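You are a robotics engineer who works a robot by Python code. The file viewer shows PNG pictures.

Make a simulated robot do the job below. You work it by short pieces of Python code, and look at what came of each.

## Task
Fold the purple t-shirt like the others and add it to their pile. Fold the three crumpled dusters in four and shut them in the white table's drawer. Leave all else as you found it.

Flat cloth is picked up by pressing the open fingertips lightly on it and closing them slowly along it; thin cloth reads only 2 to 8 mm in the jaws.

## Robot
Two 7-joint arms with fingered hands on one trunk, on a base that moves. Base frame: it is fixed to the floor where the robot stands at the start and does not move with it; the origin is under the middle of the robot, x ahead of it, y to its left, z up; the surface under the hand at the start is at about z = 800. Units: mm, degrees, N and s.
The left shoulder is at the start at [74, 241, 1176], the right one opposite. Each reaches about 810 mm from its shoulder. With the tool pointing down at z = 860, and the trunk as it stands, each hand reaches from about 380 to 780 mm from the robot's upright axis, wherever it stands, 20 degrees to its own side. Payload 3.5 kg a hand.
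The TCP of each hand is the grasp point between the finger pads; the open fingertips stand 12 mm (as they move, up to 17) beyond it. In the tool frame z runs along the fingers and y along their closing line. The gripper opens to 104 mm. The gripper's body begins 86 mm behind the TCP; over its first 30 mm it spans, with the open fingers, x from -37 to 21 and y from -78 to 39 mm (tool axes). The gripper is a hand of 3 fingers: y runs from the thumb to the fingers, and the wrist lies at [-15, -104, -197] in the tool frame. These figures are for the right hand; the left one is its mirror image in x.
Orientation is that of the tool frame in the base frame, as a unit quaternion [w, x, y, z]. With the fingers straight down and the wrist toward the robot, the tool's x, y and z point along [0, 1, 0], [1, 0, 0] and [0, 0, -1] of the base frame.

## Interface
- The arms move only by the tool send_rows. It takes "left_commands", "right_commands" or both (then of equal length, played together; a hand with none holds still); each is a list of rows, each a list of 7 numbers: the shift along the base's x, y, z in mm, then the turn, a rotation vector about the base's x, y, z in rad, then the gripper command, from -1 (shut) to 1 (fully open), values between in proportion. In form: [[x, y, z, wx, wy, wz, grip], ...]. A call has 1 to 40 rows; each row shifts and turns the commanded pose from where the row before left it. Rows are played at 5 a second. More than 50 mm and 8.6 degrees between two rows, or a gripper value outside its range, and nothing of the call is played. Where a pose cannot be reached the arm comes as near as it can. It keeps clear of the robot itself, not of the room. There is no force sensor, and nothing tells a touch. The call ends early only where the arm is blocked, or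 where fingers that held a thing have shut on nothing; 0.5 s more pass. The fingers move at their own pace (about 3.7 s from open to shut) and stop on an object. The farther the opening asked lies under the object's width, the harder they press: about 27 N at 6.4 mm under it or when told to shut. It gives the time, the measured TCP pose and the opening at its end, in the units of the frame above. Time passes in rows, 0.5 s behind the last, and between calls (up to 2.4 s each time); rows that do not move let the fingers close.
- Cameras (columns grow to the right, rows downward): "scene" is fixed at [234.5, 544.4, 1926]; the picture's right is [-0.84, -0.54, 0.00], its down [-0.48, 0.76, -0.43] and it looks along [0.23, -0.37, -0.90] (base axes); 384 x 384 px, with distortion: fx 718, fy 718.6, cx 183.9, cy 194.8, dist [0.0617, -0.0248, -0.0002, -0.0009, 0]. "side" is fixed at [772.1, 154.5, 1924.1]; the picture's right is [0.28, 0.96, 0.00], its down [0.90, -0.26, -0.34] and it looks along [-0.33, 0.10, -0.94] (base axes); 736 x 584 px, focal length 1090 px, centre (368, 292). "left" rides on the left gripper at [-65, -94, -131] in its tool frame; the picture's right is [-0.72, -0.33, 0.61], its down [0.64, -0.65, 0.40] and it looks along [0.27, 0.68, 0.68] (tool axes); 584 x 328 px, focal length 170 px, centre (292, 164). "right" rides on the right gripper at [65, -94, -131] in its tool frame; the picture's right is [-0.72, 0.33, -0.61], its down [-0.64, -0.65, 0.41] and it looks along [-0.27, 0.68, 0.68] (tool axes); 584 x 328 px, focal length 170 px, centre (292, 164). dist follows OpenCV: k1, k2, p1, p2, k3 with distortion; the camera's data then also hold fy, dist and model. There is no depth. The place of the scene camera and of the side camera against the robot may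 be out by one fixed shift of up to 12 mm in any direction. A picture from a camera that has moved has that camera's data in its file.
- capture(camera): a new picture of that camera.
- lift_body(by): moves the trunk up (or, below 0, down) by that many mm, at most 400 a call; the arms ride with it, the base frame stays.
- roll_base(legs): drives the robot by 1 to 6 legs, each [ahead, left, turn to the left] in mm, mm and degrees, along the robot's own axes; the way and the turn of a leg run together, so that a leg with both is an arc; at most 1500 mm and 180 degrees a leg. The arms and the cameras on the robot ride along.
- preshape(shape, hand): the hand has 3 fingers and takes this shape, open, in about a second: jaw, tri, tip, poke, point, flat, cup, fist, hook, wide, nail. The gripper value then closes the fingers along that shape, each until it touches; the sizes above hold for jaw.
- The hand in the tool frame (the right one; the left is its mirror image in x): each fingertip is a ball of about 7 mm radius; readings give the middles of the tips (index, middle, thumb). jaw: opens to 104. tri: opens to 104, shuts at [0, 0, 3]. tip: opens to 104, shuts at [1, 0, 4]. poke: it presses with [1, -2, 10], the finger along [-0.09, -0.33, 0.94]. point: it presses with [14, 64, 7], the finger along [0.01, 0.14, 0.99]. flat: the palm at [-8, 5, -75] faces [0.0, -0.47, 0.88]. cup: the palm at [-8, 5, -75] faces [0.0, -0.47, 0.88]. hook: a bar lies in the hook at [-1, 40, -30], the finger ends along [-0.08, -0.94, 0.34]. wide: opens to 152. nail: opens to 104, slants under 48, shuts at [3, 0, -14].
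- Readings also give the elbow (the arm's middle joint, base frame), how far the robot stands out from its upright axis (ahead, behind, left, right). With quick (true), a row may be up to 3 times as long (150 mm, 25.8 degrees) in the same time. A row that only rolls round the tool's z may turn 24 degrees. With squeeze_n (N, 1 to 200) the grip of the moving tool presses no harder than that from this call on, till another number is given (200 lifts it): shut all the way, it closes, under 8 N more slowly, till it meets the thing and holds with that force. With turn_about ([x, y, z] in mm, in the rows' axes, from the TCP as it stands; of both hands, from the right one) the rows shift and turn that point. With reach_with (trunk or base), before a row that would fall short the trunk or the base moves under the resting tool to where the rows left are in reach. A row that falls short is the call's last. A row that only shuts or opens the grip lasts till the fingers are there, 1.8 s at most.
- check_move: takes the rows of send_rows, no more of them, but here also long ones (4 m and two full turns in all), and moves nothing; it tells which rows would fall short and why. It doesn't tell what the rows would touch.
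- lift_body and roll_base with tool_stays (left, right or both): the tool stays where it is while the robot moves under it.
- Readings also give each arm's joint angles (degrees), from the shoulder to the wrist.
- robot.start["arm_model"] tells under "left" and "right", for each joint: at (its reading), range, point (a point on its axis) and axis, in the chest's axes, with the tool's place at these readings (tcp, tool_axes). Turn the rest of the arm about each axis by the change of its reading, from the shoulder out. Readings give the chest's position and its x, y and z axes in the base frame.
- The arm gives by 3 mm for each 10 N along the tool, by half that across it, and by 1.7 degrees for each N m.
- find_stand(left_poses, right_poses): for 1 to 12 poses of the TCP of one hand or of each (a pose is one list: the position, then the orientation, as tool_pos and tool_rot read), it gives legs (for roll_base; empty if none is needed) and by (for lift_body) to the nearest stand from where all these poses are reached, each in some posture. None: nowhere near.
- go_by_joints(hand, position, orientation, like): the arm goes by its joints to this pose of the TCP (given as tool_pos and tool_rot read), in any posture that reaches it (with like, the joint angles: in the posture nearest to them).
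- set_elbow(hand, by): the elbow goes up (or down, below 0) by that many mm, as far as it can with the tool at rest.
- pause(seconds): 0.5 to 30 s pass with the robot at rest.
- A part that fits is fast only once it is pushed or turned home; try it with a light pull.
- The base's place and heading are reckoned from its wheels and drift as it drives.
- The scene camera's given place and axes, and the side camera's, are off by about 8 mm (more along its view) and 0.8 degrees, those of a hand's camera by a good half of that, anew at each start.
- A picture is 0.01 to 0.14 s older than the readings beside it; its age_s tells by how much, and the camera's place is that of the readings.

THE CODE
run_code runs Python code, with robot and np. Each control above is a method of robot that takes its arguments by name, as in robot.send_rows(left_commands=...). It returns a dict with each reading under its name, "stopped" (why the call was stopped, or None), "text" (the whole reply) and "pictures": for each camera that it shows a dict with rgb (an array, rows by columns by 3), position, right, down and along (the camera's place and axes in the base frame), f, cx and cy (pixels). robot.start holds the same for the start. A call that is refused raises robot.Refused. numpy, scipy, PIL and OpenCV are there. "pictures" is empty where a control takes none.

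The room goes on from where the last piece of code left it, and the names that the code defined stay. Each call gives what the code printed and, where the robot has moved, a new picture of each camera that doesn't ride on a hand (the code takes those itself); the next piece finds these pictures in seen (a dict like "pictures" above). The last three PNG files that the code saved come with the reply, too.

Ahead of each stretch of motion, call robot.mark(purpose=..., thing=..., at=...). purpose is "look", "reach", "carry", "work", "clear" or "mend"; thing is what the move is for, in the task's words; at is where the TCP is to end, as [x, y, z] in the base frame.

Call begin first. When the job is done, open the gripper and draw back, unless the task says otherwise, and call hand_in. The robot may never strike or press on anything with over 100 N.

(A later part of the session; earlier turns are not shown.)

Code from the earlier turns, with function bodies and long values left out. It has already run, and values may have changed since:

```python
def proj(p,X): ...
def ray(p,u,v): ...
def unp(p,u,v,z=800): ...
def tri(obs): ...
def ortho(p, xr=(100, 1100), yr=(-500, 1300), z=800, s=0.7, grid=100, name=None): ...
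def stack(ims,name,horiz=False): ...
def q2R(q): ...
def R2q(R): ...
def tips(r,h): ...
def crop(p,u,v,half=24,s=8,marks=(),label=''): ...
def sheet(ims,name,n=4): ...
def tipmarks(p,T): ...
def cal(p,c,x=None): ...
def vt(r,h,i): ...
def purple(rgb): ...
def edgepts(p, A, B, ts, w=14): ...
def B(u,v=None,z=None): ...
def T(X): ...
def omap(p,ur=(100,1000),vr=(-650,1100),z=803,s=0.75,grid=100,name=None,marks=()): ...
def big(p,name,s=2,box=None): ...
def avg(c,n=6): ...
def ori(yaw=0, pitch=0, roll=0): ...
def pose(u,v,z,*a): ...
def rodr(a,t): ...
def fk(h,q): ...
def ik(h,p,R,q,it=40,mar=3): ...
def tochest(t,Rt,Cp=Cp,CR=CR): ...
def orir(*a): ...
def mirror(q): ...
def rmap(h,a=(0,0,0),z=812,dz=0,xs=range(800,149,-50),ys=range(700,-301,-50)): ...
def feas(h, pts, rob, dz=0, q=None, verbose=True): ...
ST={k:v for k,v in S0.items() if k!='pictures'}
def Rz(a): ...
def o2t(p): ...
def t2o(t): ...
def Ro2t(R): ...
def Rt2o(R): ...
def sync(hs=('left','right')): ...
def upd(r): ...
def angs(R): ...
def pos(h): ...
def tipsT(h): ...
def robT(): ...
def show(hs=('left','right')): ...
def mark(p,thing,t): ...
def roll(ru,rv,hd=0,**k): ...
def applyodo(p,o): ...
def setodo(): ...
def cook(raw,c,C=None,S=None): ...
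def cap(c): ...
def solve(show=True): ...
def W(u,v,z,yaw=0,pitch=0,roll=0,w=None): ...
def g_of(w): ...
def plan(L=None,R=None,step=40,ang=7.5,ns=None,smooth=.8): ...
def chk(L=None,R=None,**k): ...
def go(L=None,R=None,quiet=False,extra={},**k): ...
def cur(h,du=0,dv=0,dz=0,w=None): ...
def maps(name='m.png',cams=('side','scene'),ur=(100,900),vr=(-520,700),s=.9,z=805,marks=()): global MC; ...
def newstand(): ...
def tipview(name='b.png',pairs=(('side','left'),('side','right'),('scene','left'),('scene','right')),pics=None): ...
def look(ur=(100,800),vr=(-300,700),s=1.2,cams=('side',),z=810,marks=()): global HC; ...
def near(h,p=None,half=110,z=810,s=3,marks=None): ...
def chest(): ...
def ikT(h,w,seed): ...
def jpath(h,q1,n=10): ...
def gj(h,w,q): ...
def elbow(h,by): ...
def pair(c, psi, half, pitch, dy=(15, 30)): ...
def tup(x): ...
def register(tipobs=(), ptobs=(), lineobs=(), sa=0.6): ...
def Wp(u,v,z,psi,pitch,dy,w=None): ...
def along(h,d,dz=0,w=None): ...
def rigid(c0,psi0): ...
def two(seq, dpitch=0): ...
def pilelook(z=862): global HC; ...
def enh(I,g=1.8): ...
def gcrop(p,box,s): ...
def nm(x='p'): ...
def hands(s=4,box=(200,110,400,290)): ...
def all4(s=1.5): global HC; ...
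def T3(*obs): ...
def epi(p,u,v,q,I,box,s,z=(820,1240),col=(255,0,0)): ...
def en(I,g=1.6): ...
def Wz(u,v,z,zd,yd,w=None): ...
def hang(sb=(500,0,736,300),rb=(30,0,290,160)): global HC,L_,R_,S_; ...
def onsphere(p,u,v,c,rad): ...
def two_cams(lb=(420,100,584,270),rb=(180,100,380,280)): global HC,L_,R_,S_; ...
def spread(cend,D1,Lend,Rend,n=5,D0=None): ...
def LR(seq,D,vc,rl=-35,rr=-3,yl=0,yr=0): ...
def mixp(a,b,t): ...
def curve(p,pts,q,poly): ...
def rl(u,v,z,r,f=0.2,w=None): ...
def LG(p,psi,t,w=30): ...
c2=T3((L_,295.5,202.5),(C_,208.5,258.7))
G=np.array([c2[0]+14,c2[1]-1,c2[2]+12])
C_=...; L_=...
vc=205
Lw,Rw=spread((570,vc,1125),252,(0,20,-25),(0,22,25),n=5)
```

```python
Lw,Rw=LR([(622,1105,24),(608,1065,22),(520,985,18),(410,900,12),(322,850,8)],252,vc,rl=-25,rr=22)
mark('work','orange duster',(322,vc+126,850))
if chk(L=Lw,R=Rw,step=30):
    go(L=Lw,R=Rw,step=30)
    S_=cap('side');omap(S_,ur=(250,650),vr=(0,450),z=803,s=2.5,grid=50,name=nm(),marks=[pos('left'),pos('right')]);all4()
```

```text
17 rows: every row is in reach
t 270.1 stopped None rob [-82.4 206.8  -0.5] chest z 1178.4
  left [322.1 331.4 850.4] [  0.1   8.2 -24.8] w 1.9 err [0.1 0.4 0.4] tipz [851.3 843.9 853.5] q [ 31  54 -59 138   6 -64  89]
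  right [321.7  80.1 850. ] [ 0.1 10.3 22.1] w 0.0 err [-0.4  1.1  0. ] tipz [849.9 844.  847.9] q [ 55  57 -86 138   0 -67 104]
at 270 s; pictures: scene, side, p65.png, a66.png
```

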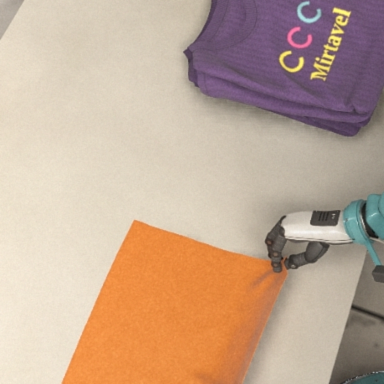

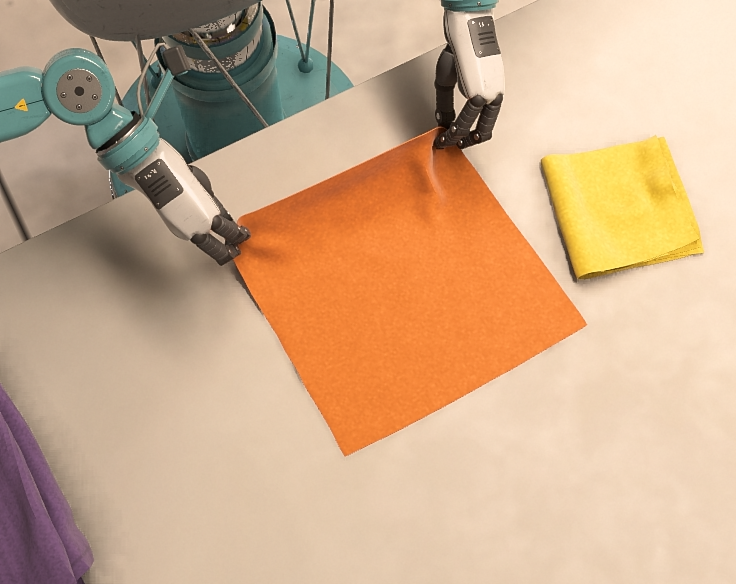

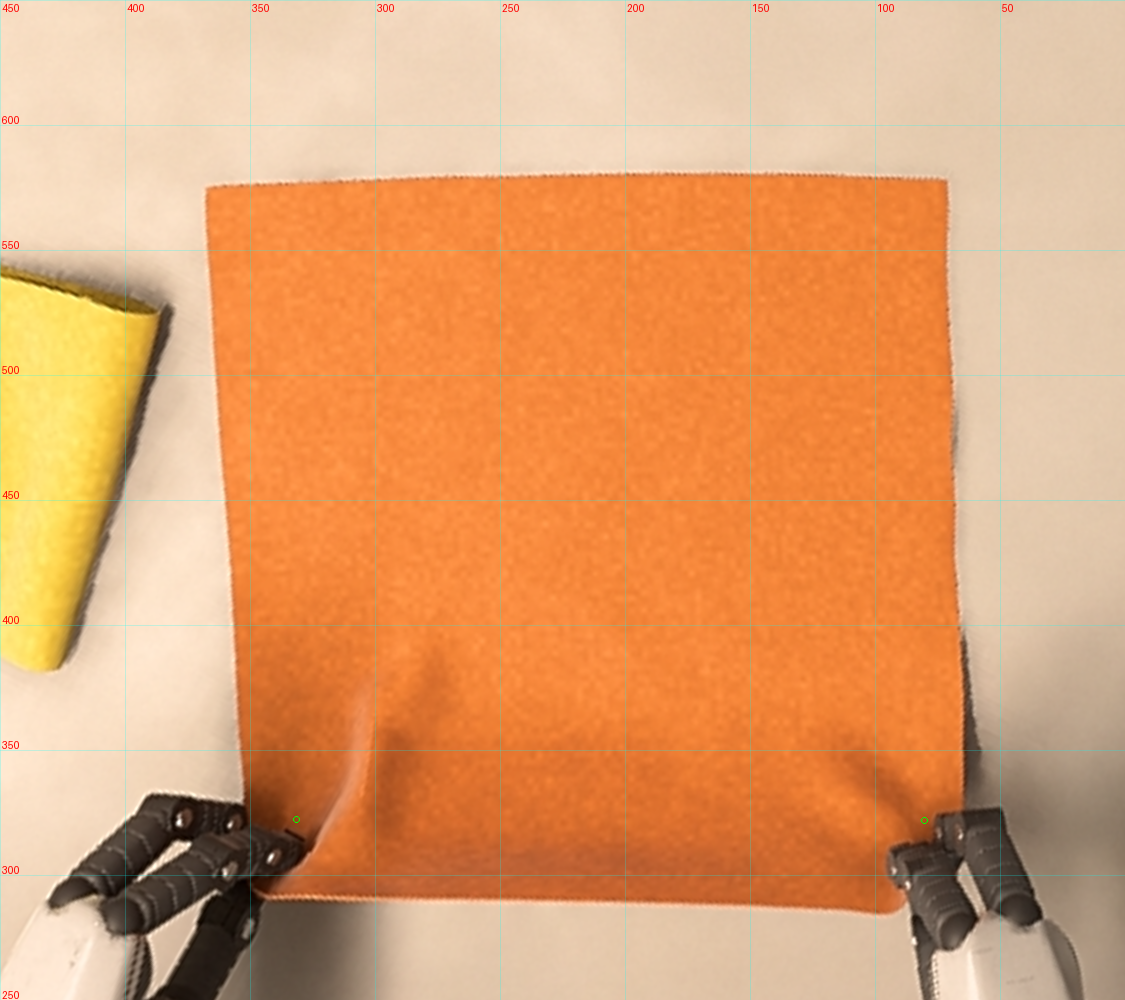

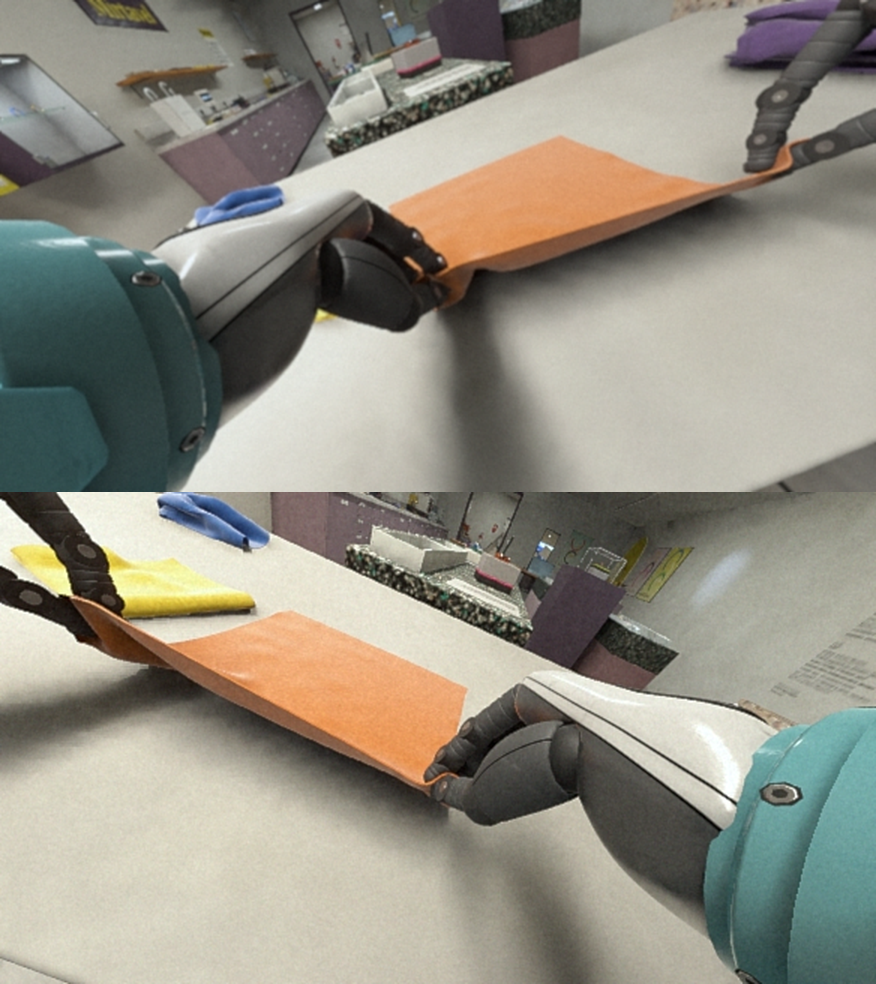

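```python
D=252
seq=[(352,893,2,208),(415,920,-6,212),(485,902,-12,216),(530,856,-16,219),(549,828,-18,219.5)]
Lw=[W(u-1,c+D/2,z,0,p,-22) for u,z,p,c in seq];Rw=[W(u+2,c-D/2,z,0,p,20) for u,z,p,c in seq]
mark('work','orange duster',Lw[-1]['p'])
if chk(L=Lw,R=Rw,step=24):
    go(L=Lw,R=Rw,step=24)
    S_=cap('side');omap(S_,ur=(350,650),vr=(0,450),z=803,s=2.5,grid=50,name=nm(),marks=[pos('left'),pos('right')]);all4()
```

```text
15 rows: every row is in reach
t 274.0 stopped None rob [-82.5 206.9  -0.5] chest z 1178.5
  left [547.7 346.1 828.7] [  0.1 -18.1 -22. ] w 1.9 err [-0.4  0.6  0.7] tipz [826.  819.9 829.8] q [ 68  22 -56  56  67 -64  26]
  right [551.   94.6 827.6] [  0.1 -17.9  19.9] w 0.0 err [-0.   1.1 -0.4] tipz [825.6 818.  827.5] q [ 78  20 -78  52  80 -55  32]
at 274 s; pictures: scene, side, p67.png, a68.png
```

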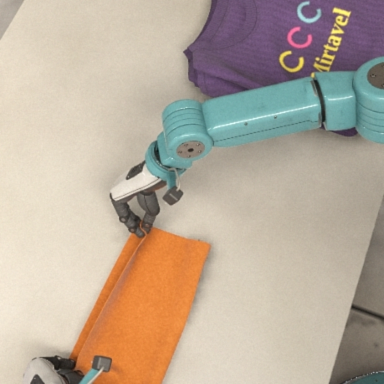

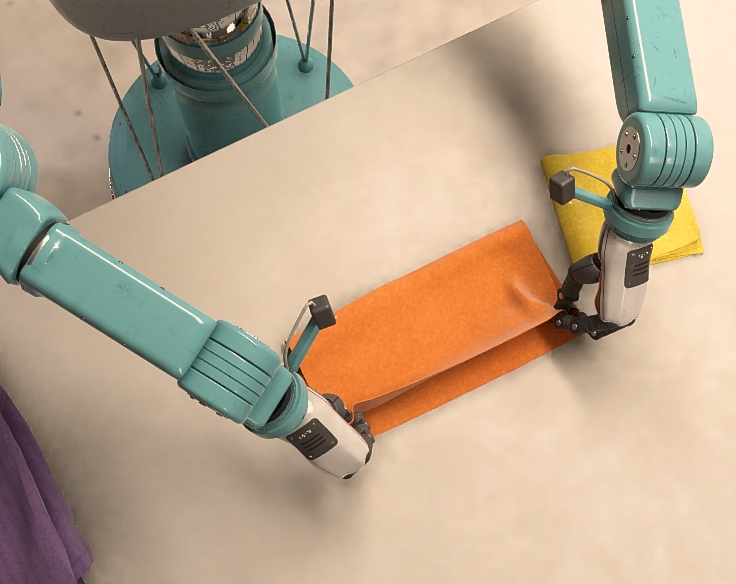

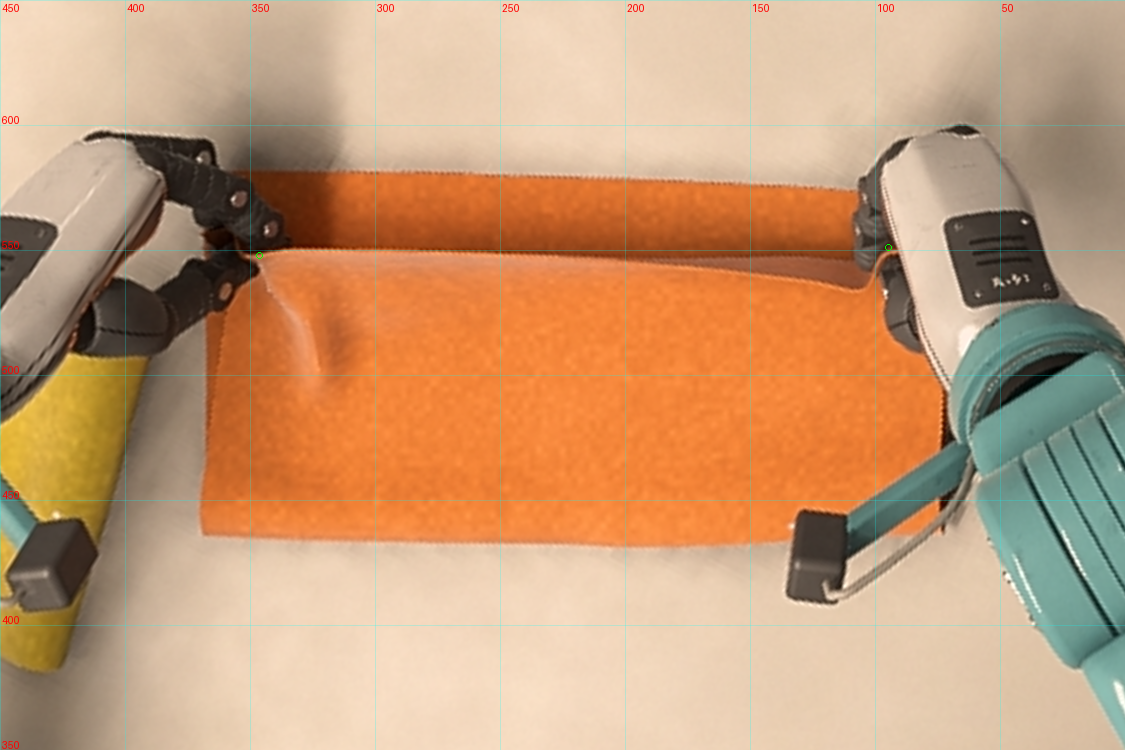

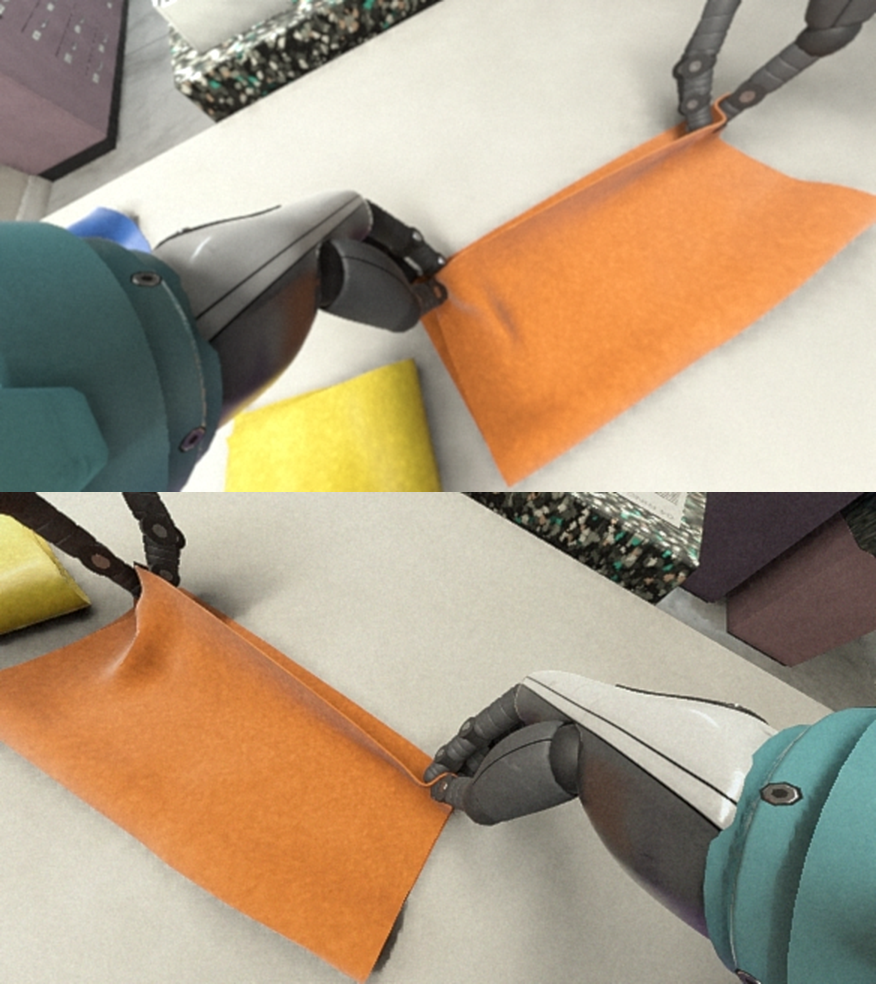

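```python
Lw=[cur('left',11,1,2,w=22),cur('left',34,4,12,w=28),W(585,385,885,0,-4,-14,w=36),W(570,500,950,0,0,0,w=40)]
Rw=[cur('right',9,-1,3,w=22),cur('right',30,-3,15,w=28),W(572,78,880,14,-4,10,w=28),W(540,72,895,45,0,0,w=26)]
mark('clear','orange duster',(540,72,895))
k=dict(step=[10,10,28,35],ns=[4,0,0,0])
if chk(L=Lw,R=Rw,**k):
    go(L=Lw,R=Rw,**k)
    S_=cap('side');omap(S_,ur=(350,650),vr=(0,450),z=803,s=2.5,grid=50,name=nm());all4()
```

```text
15 rows: every row is in reach
t 277.6 stopped None rob [-82.4 206.8  -0.5] chest z 1178.8
  left [570.3 500.5 950.6] [-0.3  0.2  0.3] w 38.7 err [0.3 0.5 0.6] tipz [946.4 946.7 947.4] q [ 77  43 -59  80  52 -70  33]
  right [540.2  73.6 894.3] [44.8  0.3  0.1] w 25.3 err [ 0.2  1.7 -0.7] tipz [890.1 890.9 891.8] q [ 83  32 -80  75  80 -51  -5]
at 278 s; pictures: scene, side, p69.png, a70.png
```

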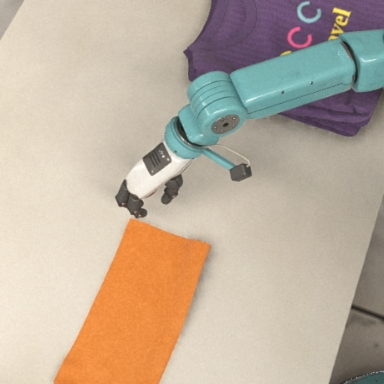

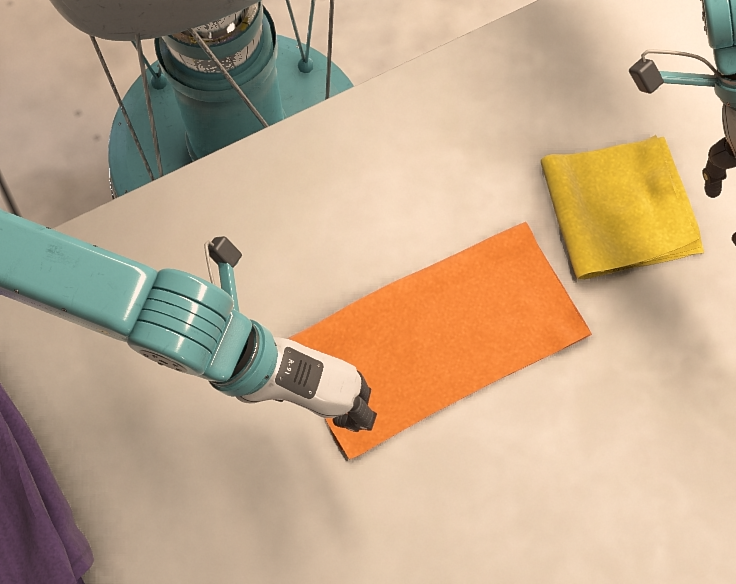

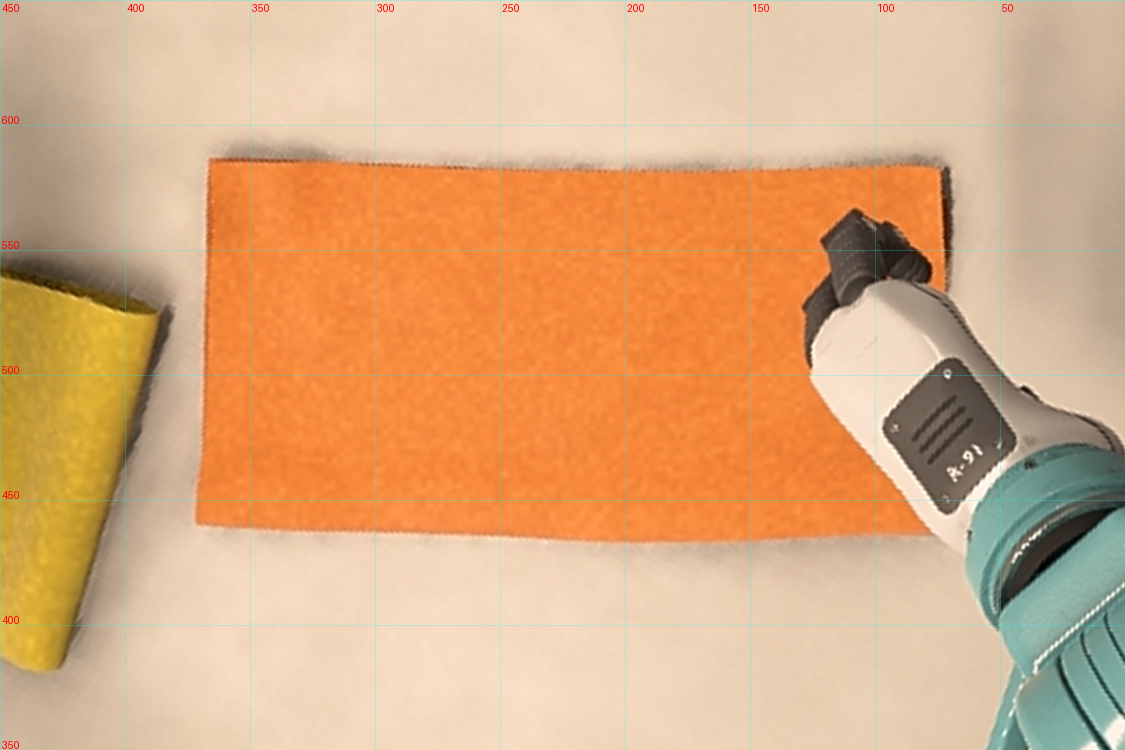

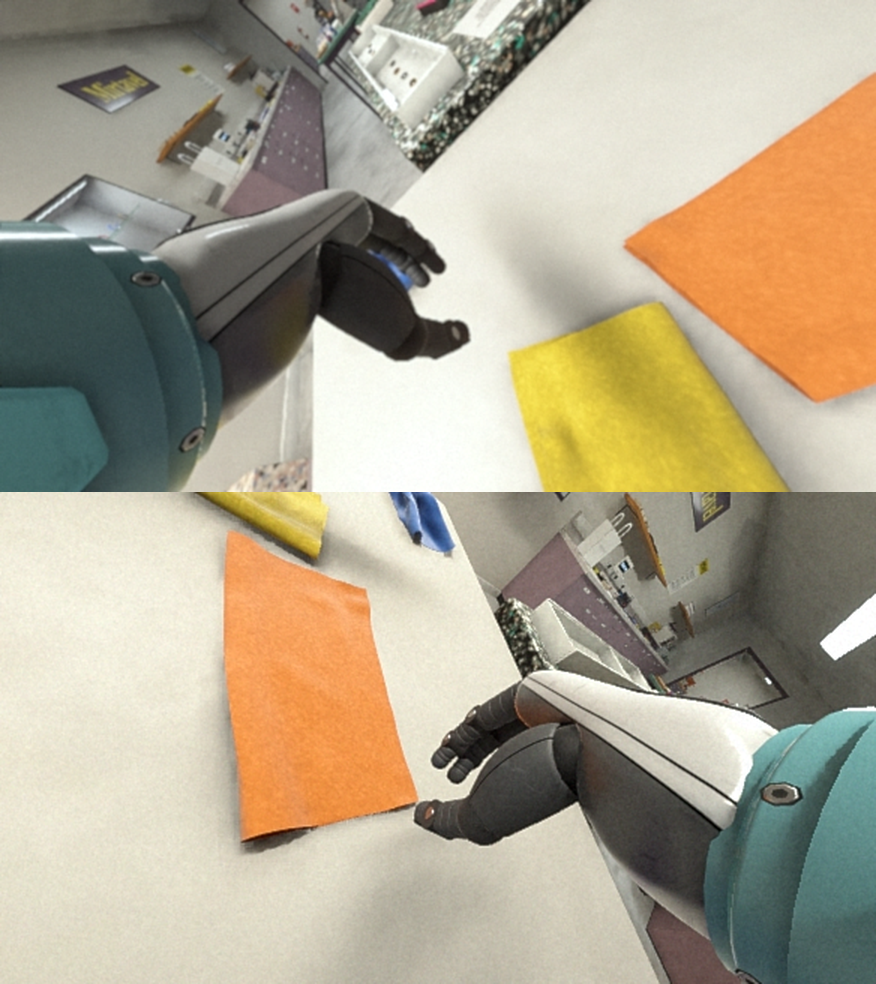

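```python
R_=avg('right',3);C_=avg('scene',3)
stack([en(gcrop(R_,(145,185,295,255),7),1.1),en(gcrop(C_,(120,205,225,275),7),1.1)],nm())
T3((R_,161.5,233),(C_,210.5,243))
print(T(unp(R_,277,207.5,803)),T(unp(C_,130,218,803)))
```

```text
[(161.5, 233), (210.5, 243)] [440.  73. 825.] [1.6 1.6] dist to left TCP 464.0
[583.48610792  74.13401865 803.        ] [586.55818002  70.81195818 803.        ]
at 278 s; pictures: p71.png
```

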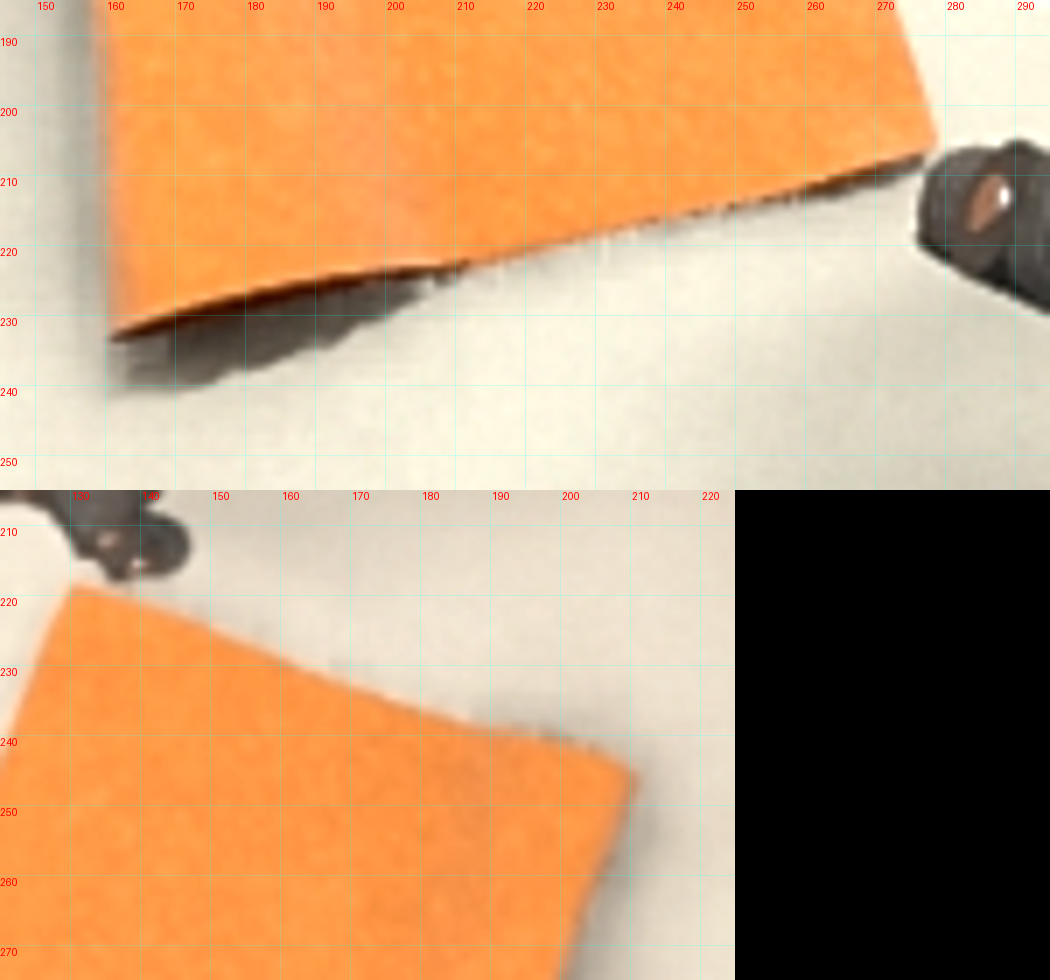

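```python
T3((R_,161,233.5),(C_,211,245.3));T3((R_,278.5,206),(C_,130.3,218.2))
curve(R_,[(170,230),(180,227),(190,225),(200,223.5),(212,222),(225,219),(240,215.5),(260,211)],C_,[(211,245.3),(205,241.5),(198,239.8),(190,238.5),(180,235.8),(165,231.5),(150,224.8),(140,221),(130.3,218.2)])
print([T(unp(R_,*x,801)).round() for x in[(163,240),(175,239.5),(190,234),(203,227),(212,223)]])
```

```text
[(161, 233.5), (211, 245.3)] [439.  73. 817.] [0.8 0.8] dist to left TCP 466.0
[(278.5, 206), (130.3, 218.2)] [584.  74. 809.] [1.3 1.3] dist to left TCP 449.0
(170, 230) [444.8  73.9 822.5] 0.0 208.3 243.6
(180, 227) [452.3  74.1 826.6] 0.1 204.0 241.3
(190, 225) [461.   74.2 824.2] 0.1 199.0 240.0
(200, 223.5) [471.   74.1 819.4] 0.0 193.3 239.0
(212, 222) [484.4  73.5 813.4] 0.1 185.9 237.4
(225, 219) [500.1  73.8 810.6] 0.0 176.9 234.9
(240, 215.5) [520.4  74.2 807.9] 0.1 165.5 231.6
(260, 211) [547.5  73.7 812.3] 0.0 150.5 225.0
[array([441.,  68., 801.]), array([451.,  66., 801.]), array([464.,  67., 801.]), array([478.,  72., 801.]), array([488.,  74., 801.])]
at 278 s; pictures: none, as the robot has not moved
```

```python
ve=73.5
g=(507,ve+3+20.5)
mark('reach','orange duster',(g[0],g[1],812))
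Rw=[W(512,g[1]-3,850,84,2,0,w=27),W(g[0],g[1],825,90,2,0,w=27),W(g[0],g[1],811,90,2,0,w=27)]
if chk(R=Rw):
    go(R=Rw,step=[30,15,7],smooth=.3)
    print(tipsT('right').round(1))
    stack([en(gcrop(cap('right'),(200,130,380,280),5),1.1),near('right',z=803,half=70,s=4)],nm(),True)
```

```text
8 rows: every row is in reach
t 279.8 stopped None rob [-82.4 206.8  -0.5] chest z 1179.1
  right [507.   98.6 814.3] [89.9  1.8 -0.1] w 26.6 err [-0.   1.6  3.3] tipz [810.7 811.3 810.5] q [ 75  17 -72  43 105 -68 -77]
[[501.5 119.5 810.7]
 [518.1 119.8 811.3]
 [507.4  75.7 810.5]]
at 280 s; pictures: scene, side, p72.png
```

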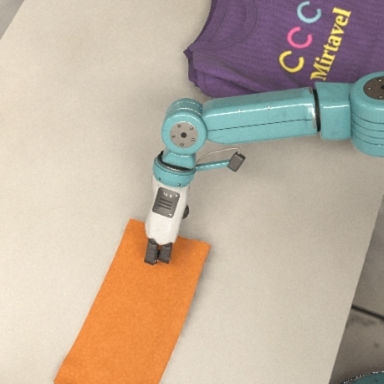

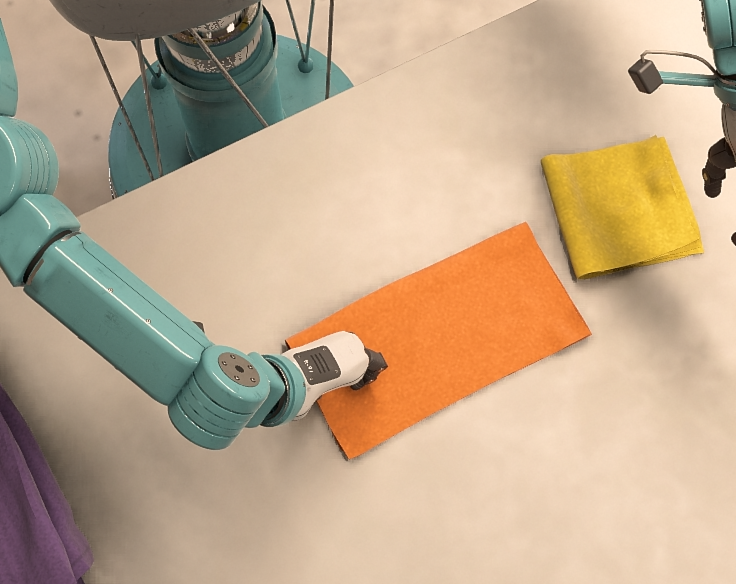

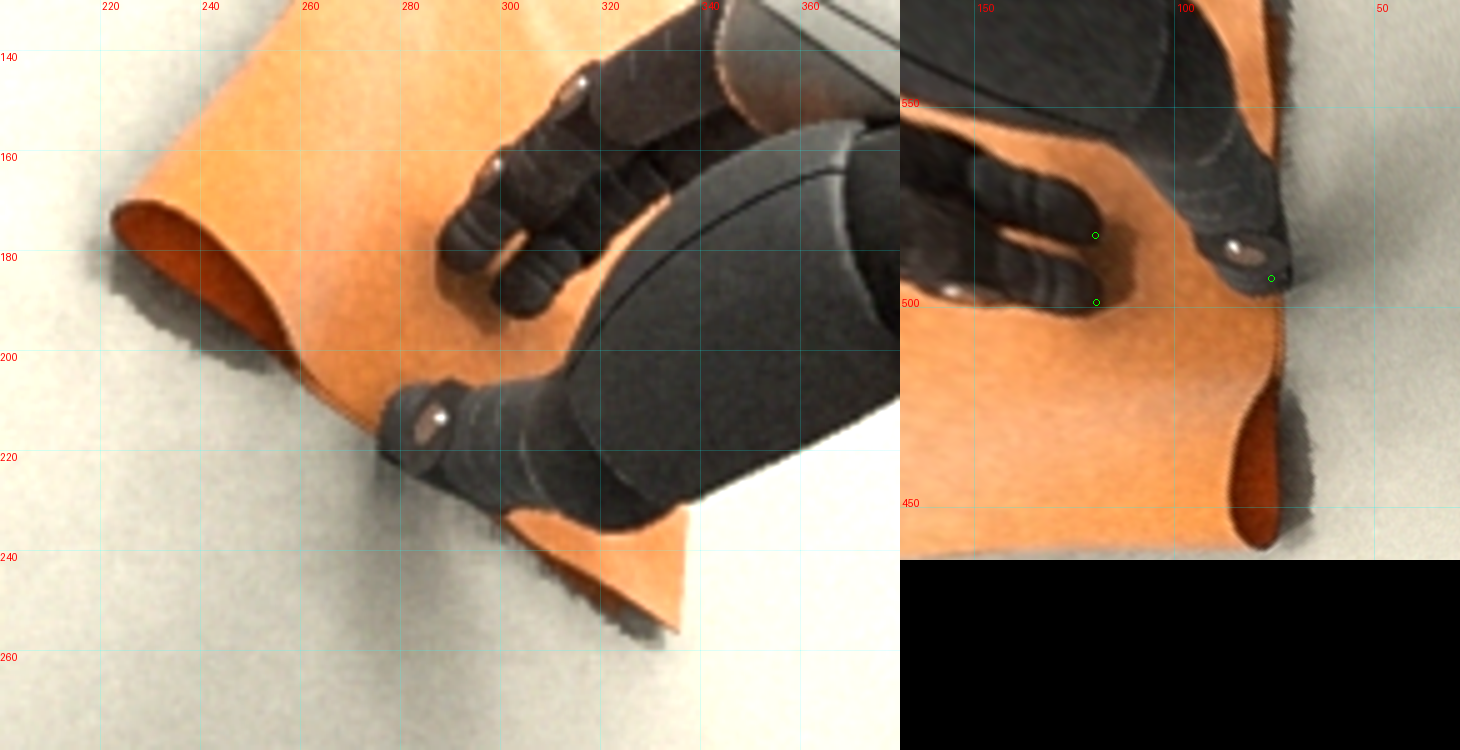

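```python
go(R=[W(507,g[1]+7,811.3,90,2.8,0,w=13),W(507,g[1]+13,812,90,4.5,0,w=0),W(507,g[1]+13,812,90,4.5,0,w=0)],ns=[5,4,3],smooth=0)
print(tipsT('right').round(1))
stack([en(gcrop(cap('right'),(200,130,380,280),5),1.1),en(gcrop(cap('scene'),(100,180,240,320),5),1.1)],nm(),True)
```

```text
t 282.3 stopped None rob [-82.4 206.8  -0.5] chest z 1178.9
  right [506.8 112.  812.5] [89.9  4.7 -0.1] w 2.2 err [-0.2  2.   0.5] tipz [810.  810.3 813.5] q [ 74  16 -70  42 106 -67 -78]
[[502.  117.2 810. ]
 [516.9 117.4 810.3]
 [508.4 113.2 813.5]]
at 283 s; pictures: scene, side, p73.png
```

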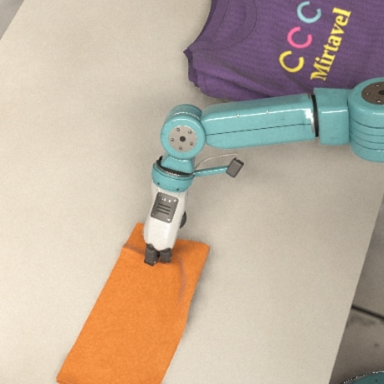

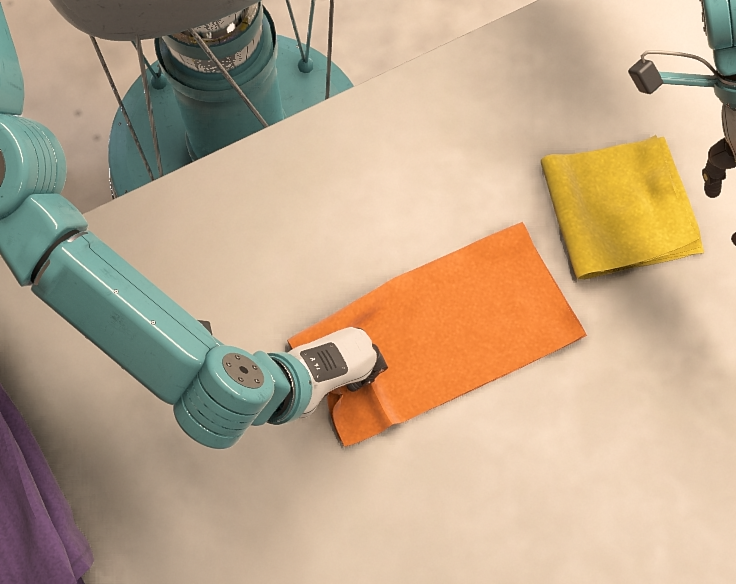

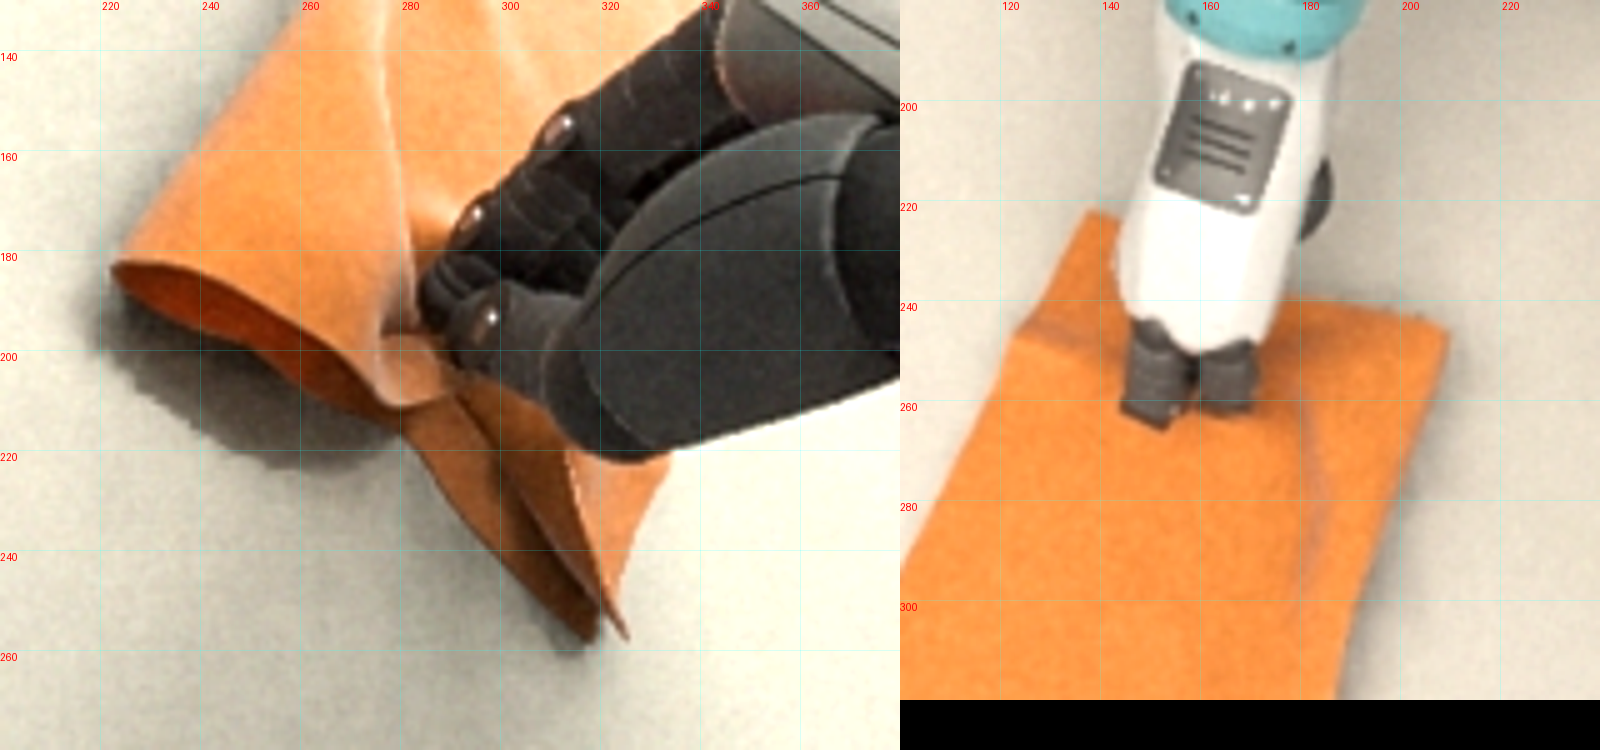

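```python
mark('work','orange duster',(507,118,838))
go(R=[W(507,117,838,90,3,0)],step=10)
stack([en(gcrop(cap('right'),(190,130,370,300),5),1.15),en(gcrop(cap('side'),(270,300,450,470),4),1.1)],nm(),True)
```

```text
t 283.9 stopped None rob [-82.4 206.8  -0.5] chest z 1179.1
  right [506.9 119.1 838. ] [89.9  2.9  0.1] w 1.0 err [-0.2  2.1  0. ] tipz [834.3 835.7 839. ] q [ 77  17 -73  47 106 -67 -73]
at 284 s; pictures: scene, side, p74.png
```

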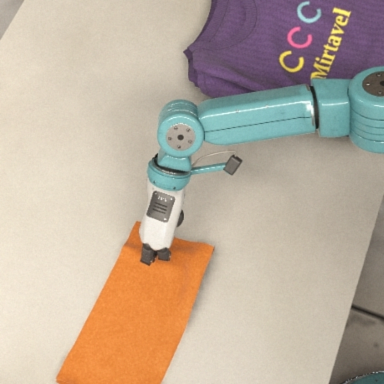

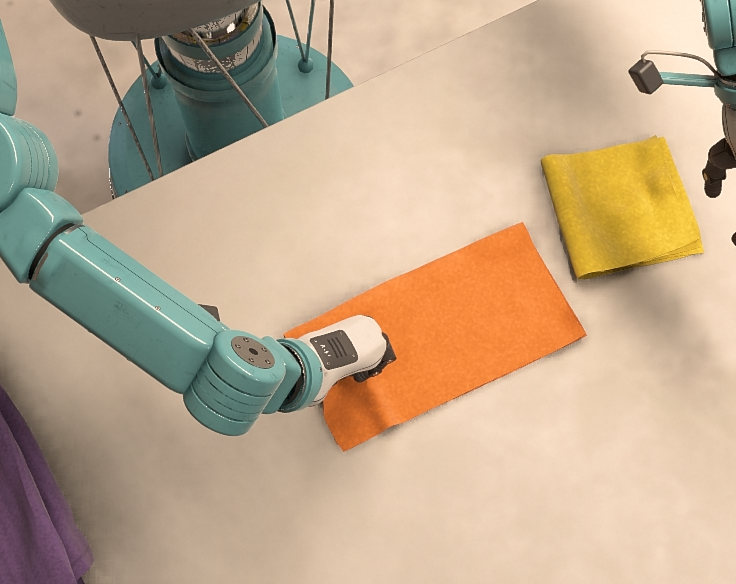

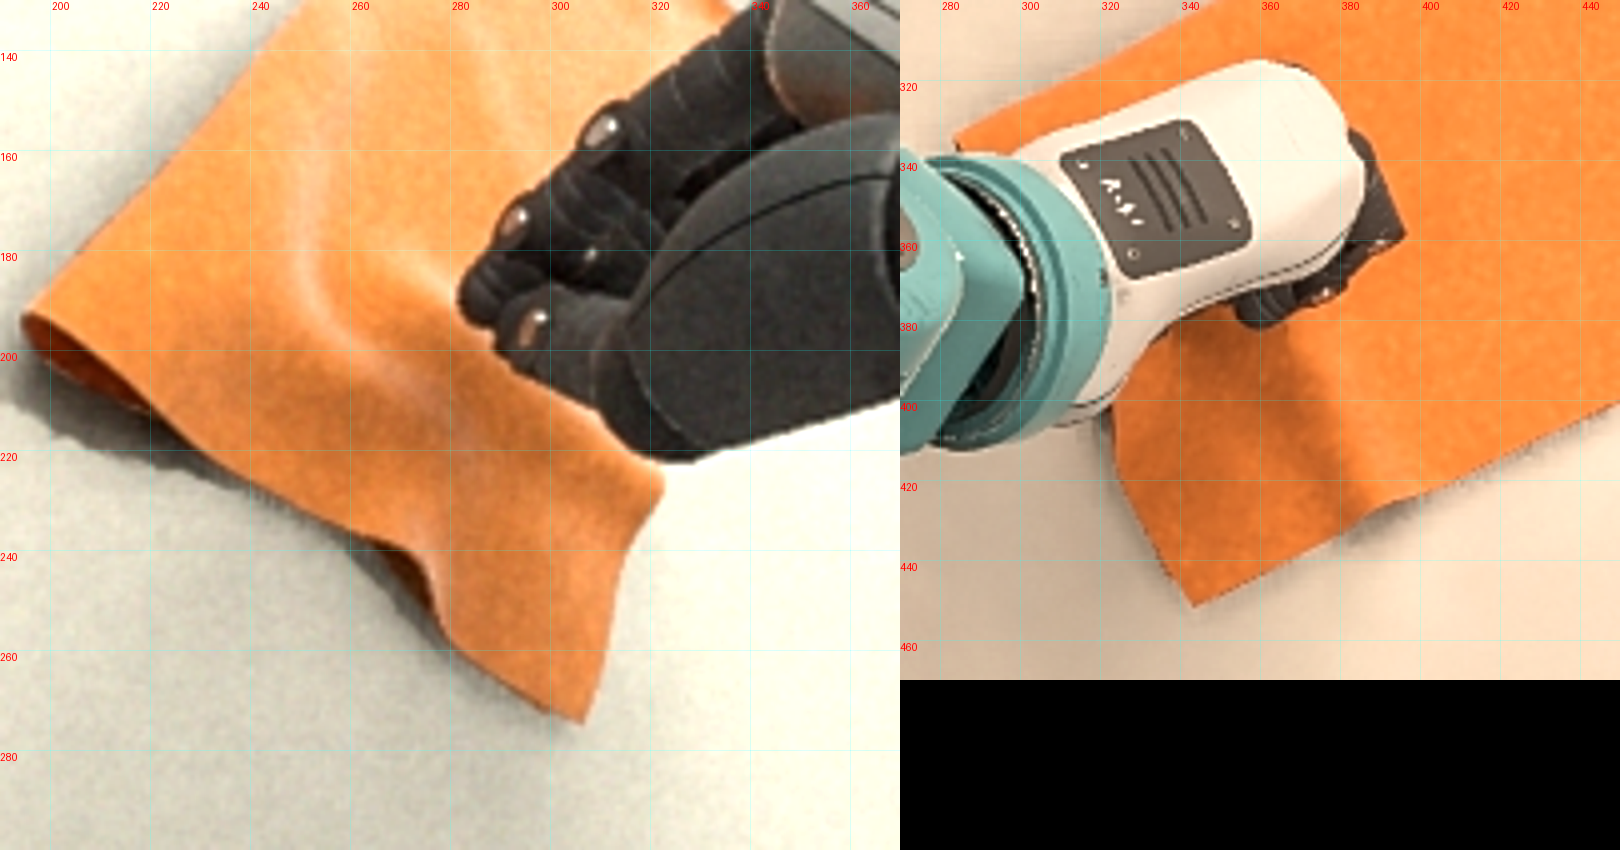

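```python
S_=cap('side')
a,b=T(unp(S_,522.5,222.5,812)),T(unp(S_,585,336,803));print(a,b)
mark('mend','orange duster',(505,217,812))
Rw=[W(505,190,845,90,1.3,0,w=48),W(505,217,832,90,1.3,0,w=56),W(505,217,826,90,1.3,0,w=56)]
Lw=[W(585,570,960,0,0,0),W(595,625,965,0,0,0),W(596,632,965,0,0,0)]
if chk(L=Lw,R=Rw):
    go(L=Lw,R=Rw,step=25,ns=[4,2,1])
    S_=cap('side');R_=cap('right')
    stack([omap(S_,ur=(400,620),vr=(40,420),z=803,s=3,grid=20,marks=tipsT('right')),omap(R_,ur=(400,620),vr=(40,420),z=803,s=3,grid=20,marks=tipsT('right'))],nm())
```

```text
[442.01105497 364.69741666 812.        ] [584.47154301 358.66614832 803.        ]
5 rows: every row is in reach
t 286.0 stopped None rob [-82.4 206.8  -0.5] chest z 1179.8
  left [596.2 633.1 965.8] [-0.3  0.2  0.1] w 38.7 err [0.2 1.1 0.8] tipz [961.6 961.8 962.6] q [ 81  45 -56  56  64 -63   5]
  right [504.4 218.9 826.1] [89.9  1.5  0.1] w 54.7 err [-0.7  1.9  0.1] tipz [823.3 823.3 822.8] q [ 78   1 -74  33 102 -64 -70]
at 286 s; pictures: scene, side, p75.png
```

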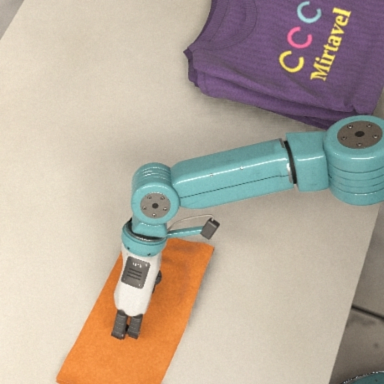

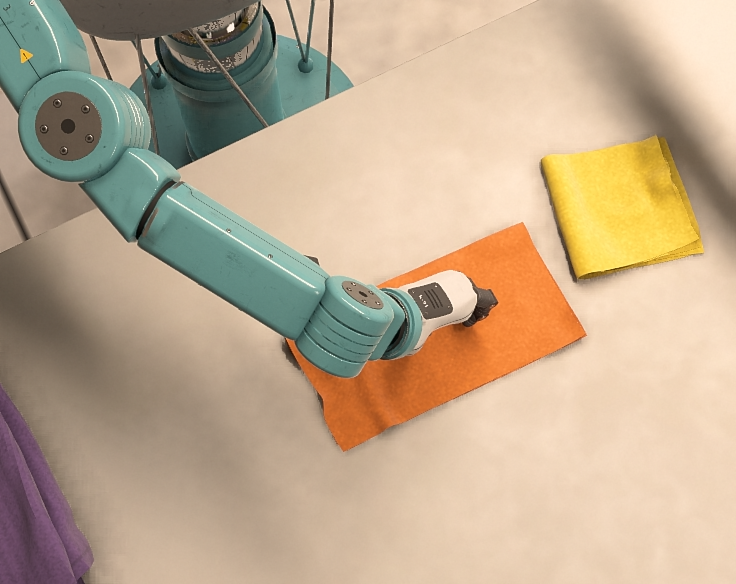

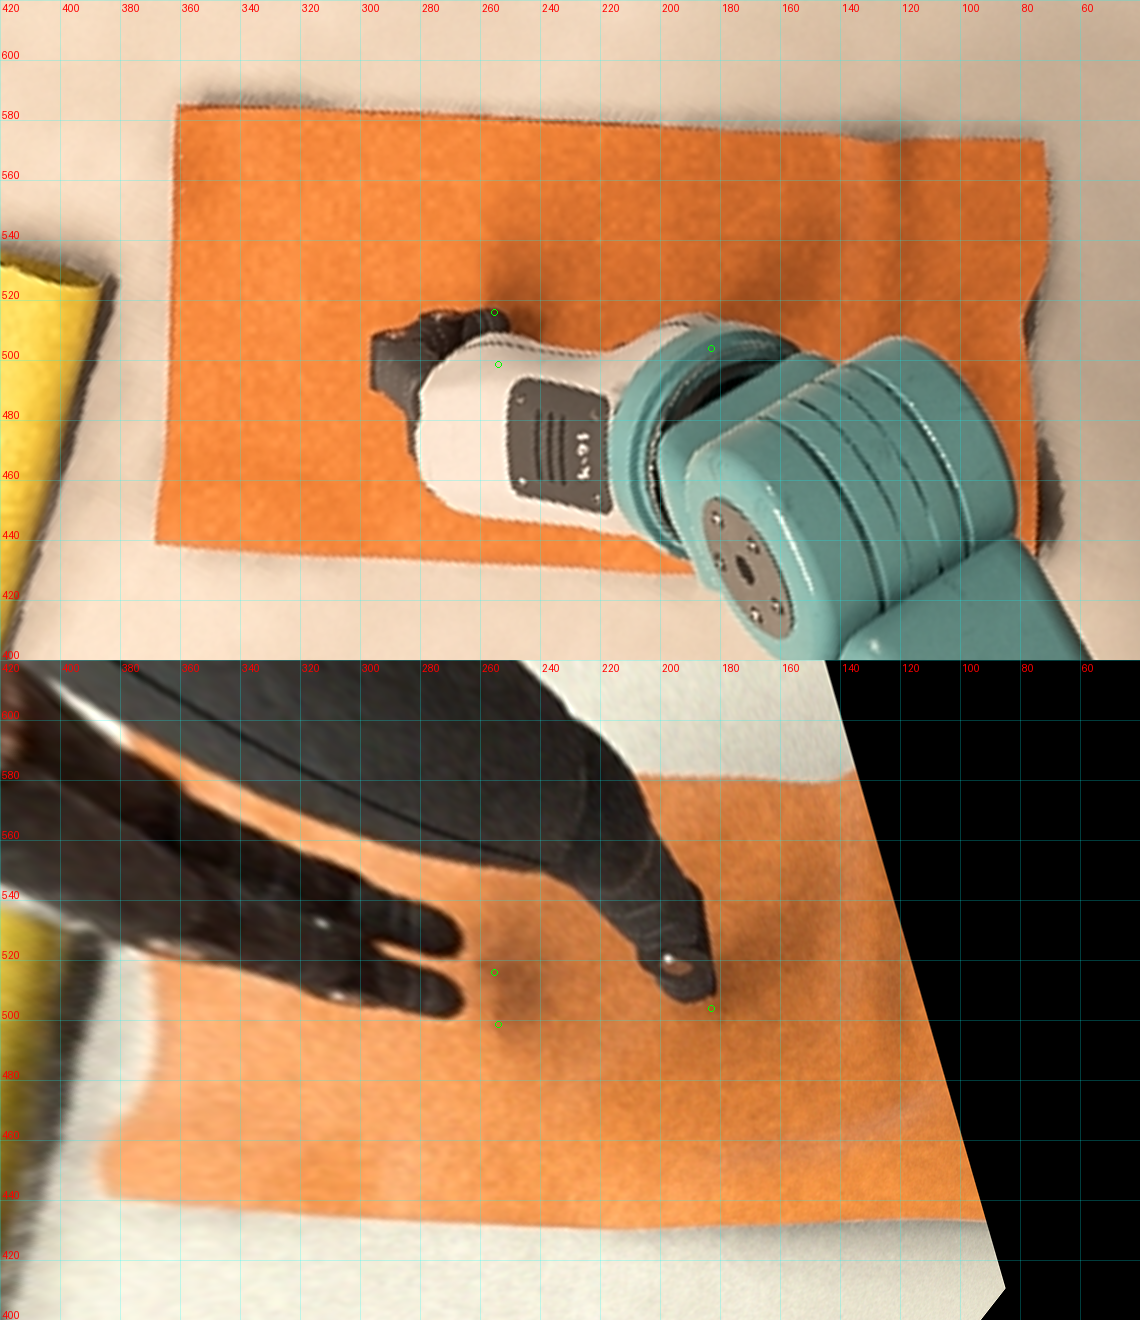

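```python
go(R=[W(505,213.5,811.2,88,1.4,0,w=56)],step=7,smooth=0);print(tipsT('right').round(1))
go(R=[W(505,213.5,811.2,88,2.0,0,w=24),W(505,213.5,812,88,4,0,w=0),W(505,213.5,812,88,4,0,w=0)],ns=[8,6,2],smooth=0);print(tipsT('right').round(1))
stack([en(gcrop(cap('right'),(170,100,400,300),4),1.1),en(gcrop(cap('side'),(290,200,610,470),3),1.1)],nm(),True)
```

```text
t 287.1 stopped None rob [-82.4 206.8  -0.5] chest z 1179.9
  right [505.4 216.5 814. ] [87.8  1.3 -0.1] w 55.0 err [0.3 3.1 2.8] tipz [811.1 811.1 809.8] q [ 76   1 -74  33 101 -62 -69]
[[500.9 251.6 811.1]
 [518.3 252.2 811.1]
 [504.9 180.5 809.8]]
t 290.7 stopped None rob [-82.4 206.8  -0.5] chest z 1179.8
  right [505.2 215.7 812.5] [87.7  4.   0.1] w 7.4 err [0.1 2.2 0.5] tipz [810.5 811.1 812.4] q [ 75   2 -72  34 102 -61 -71]
[[492.8 224.5 810.5]
 [516.  224.2 811.1]
 [503.2 212.9 812.4]]
at 291 s; pictures: scene, side, p76.png
```

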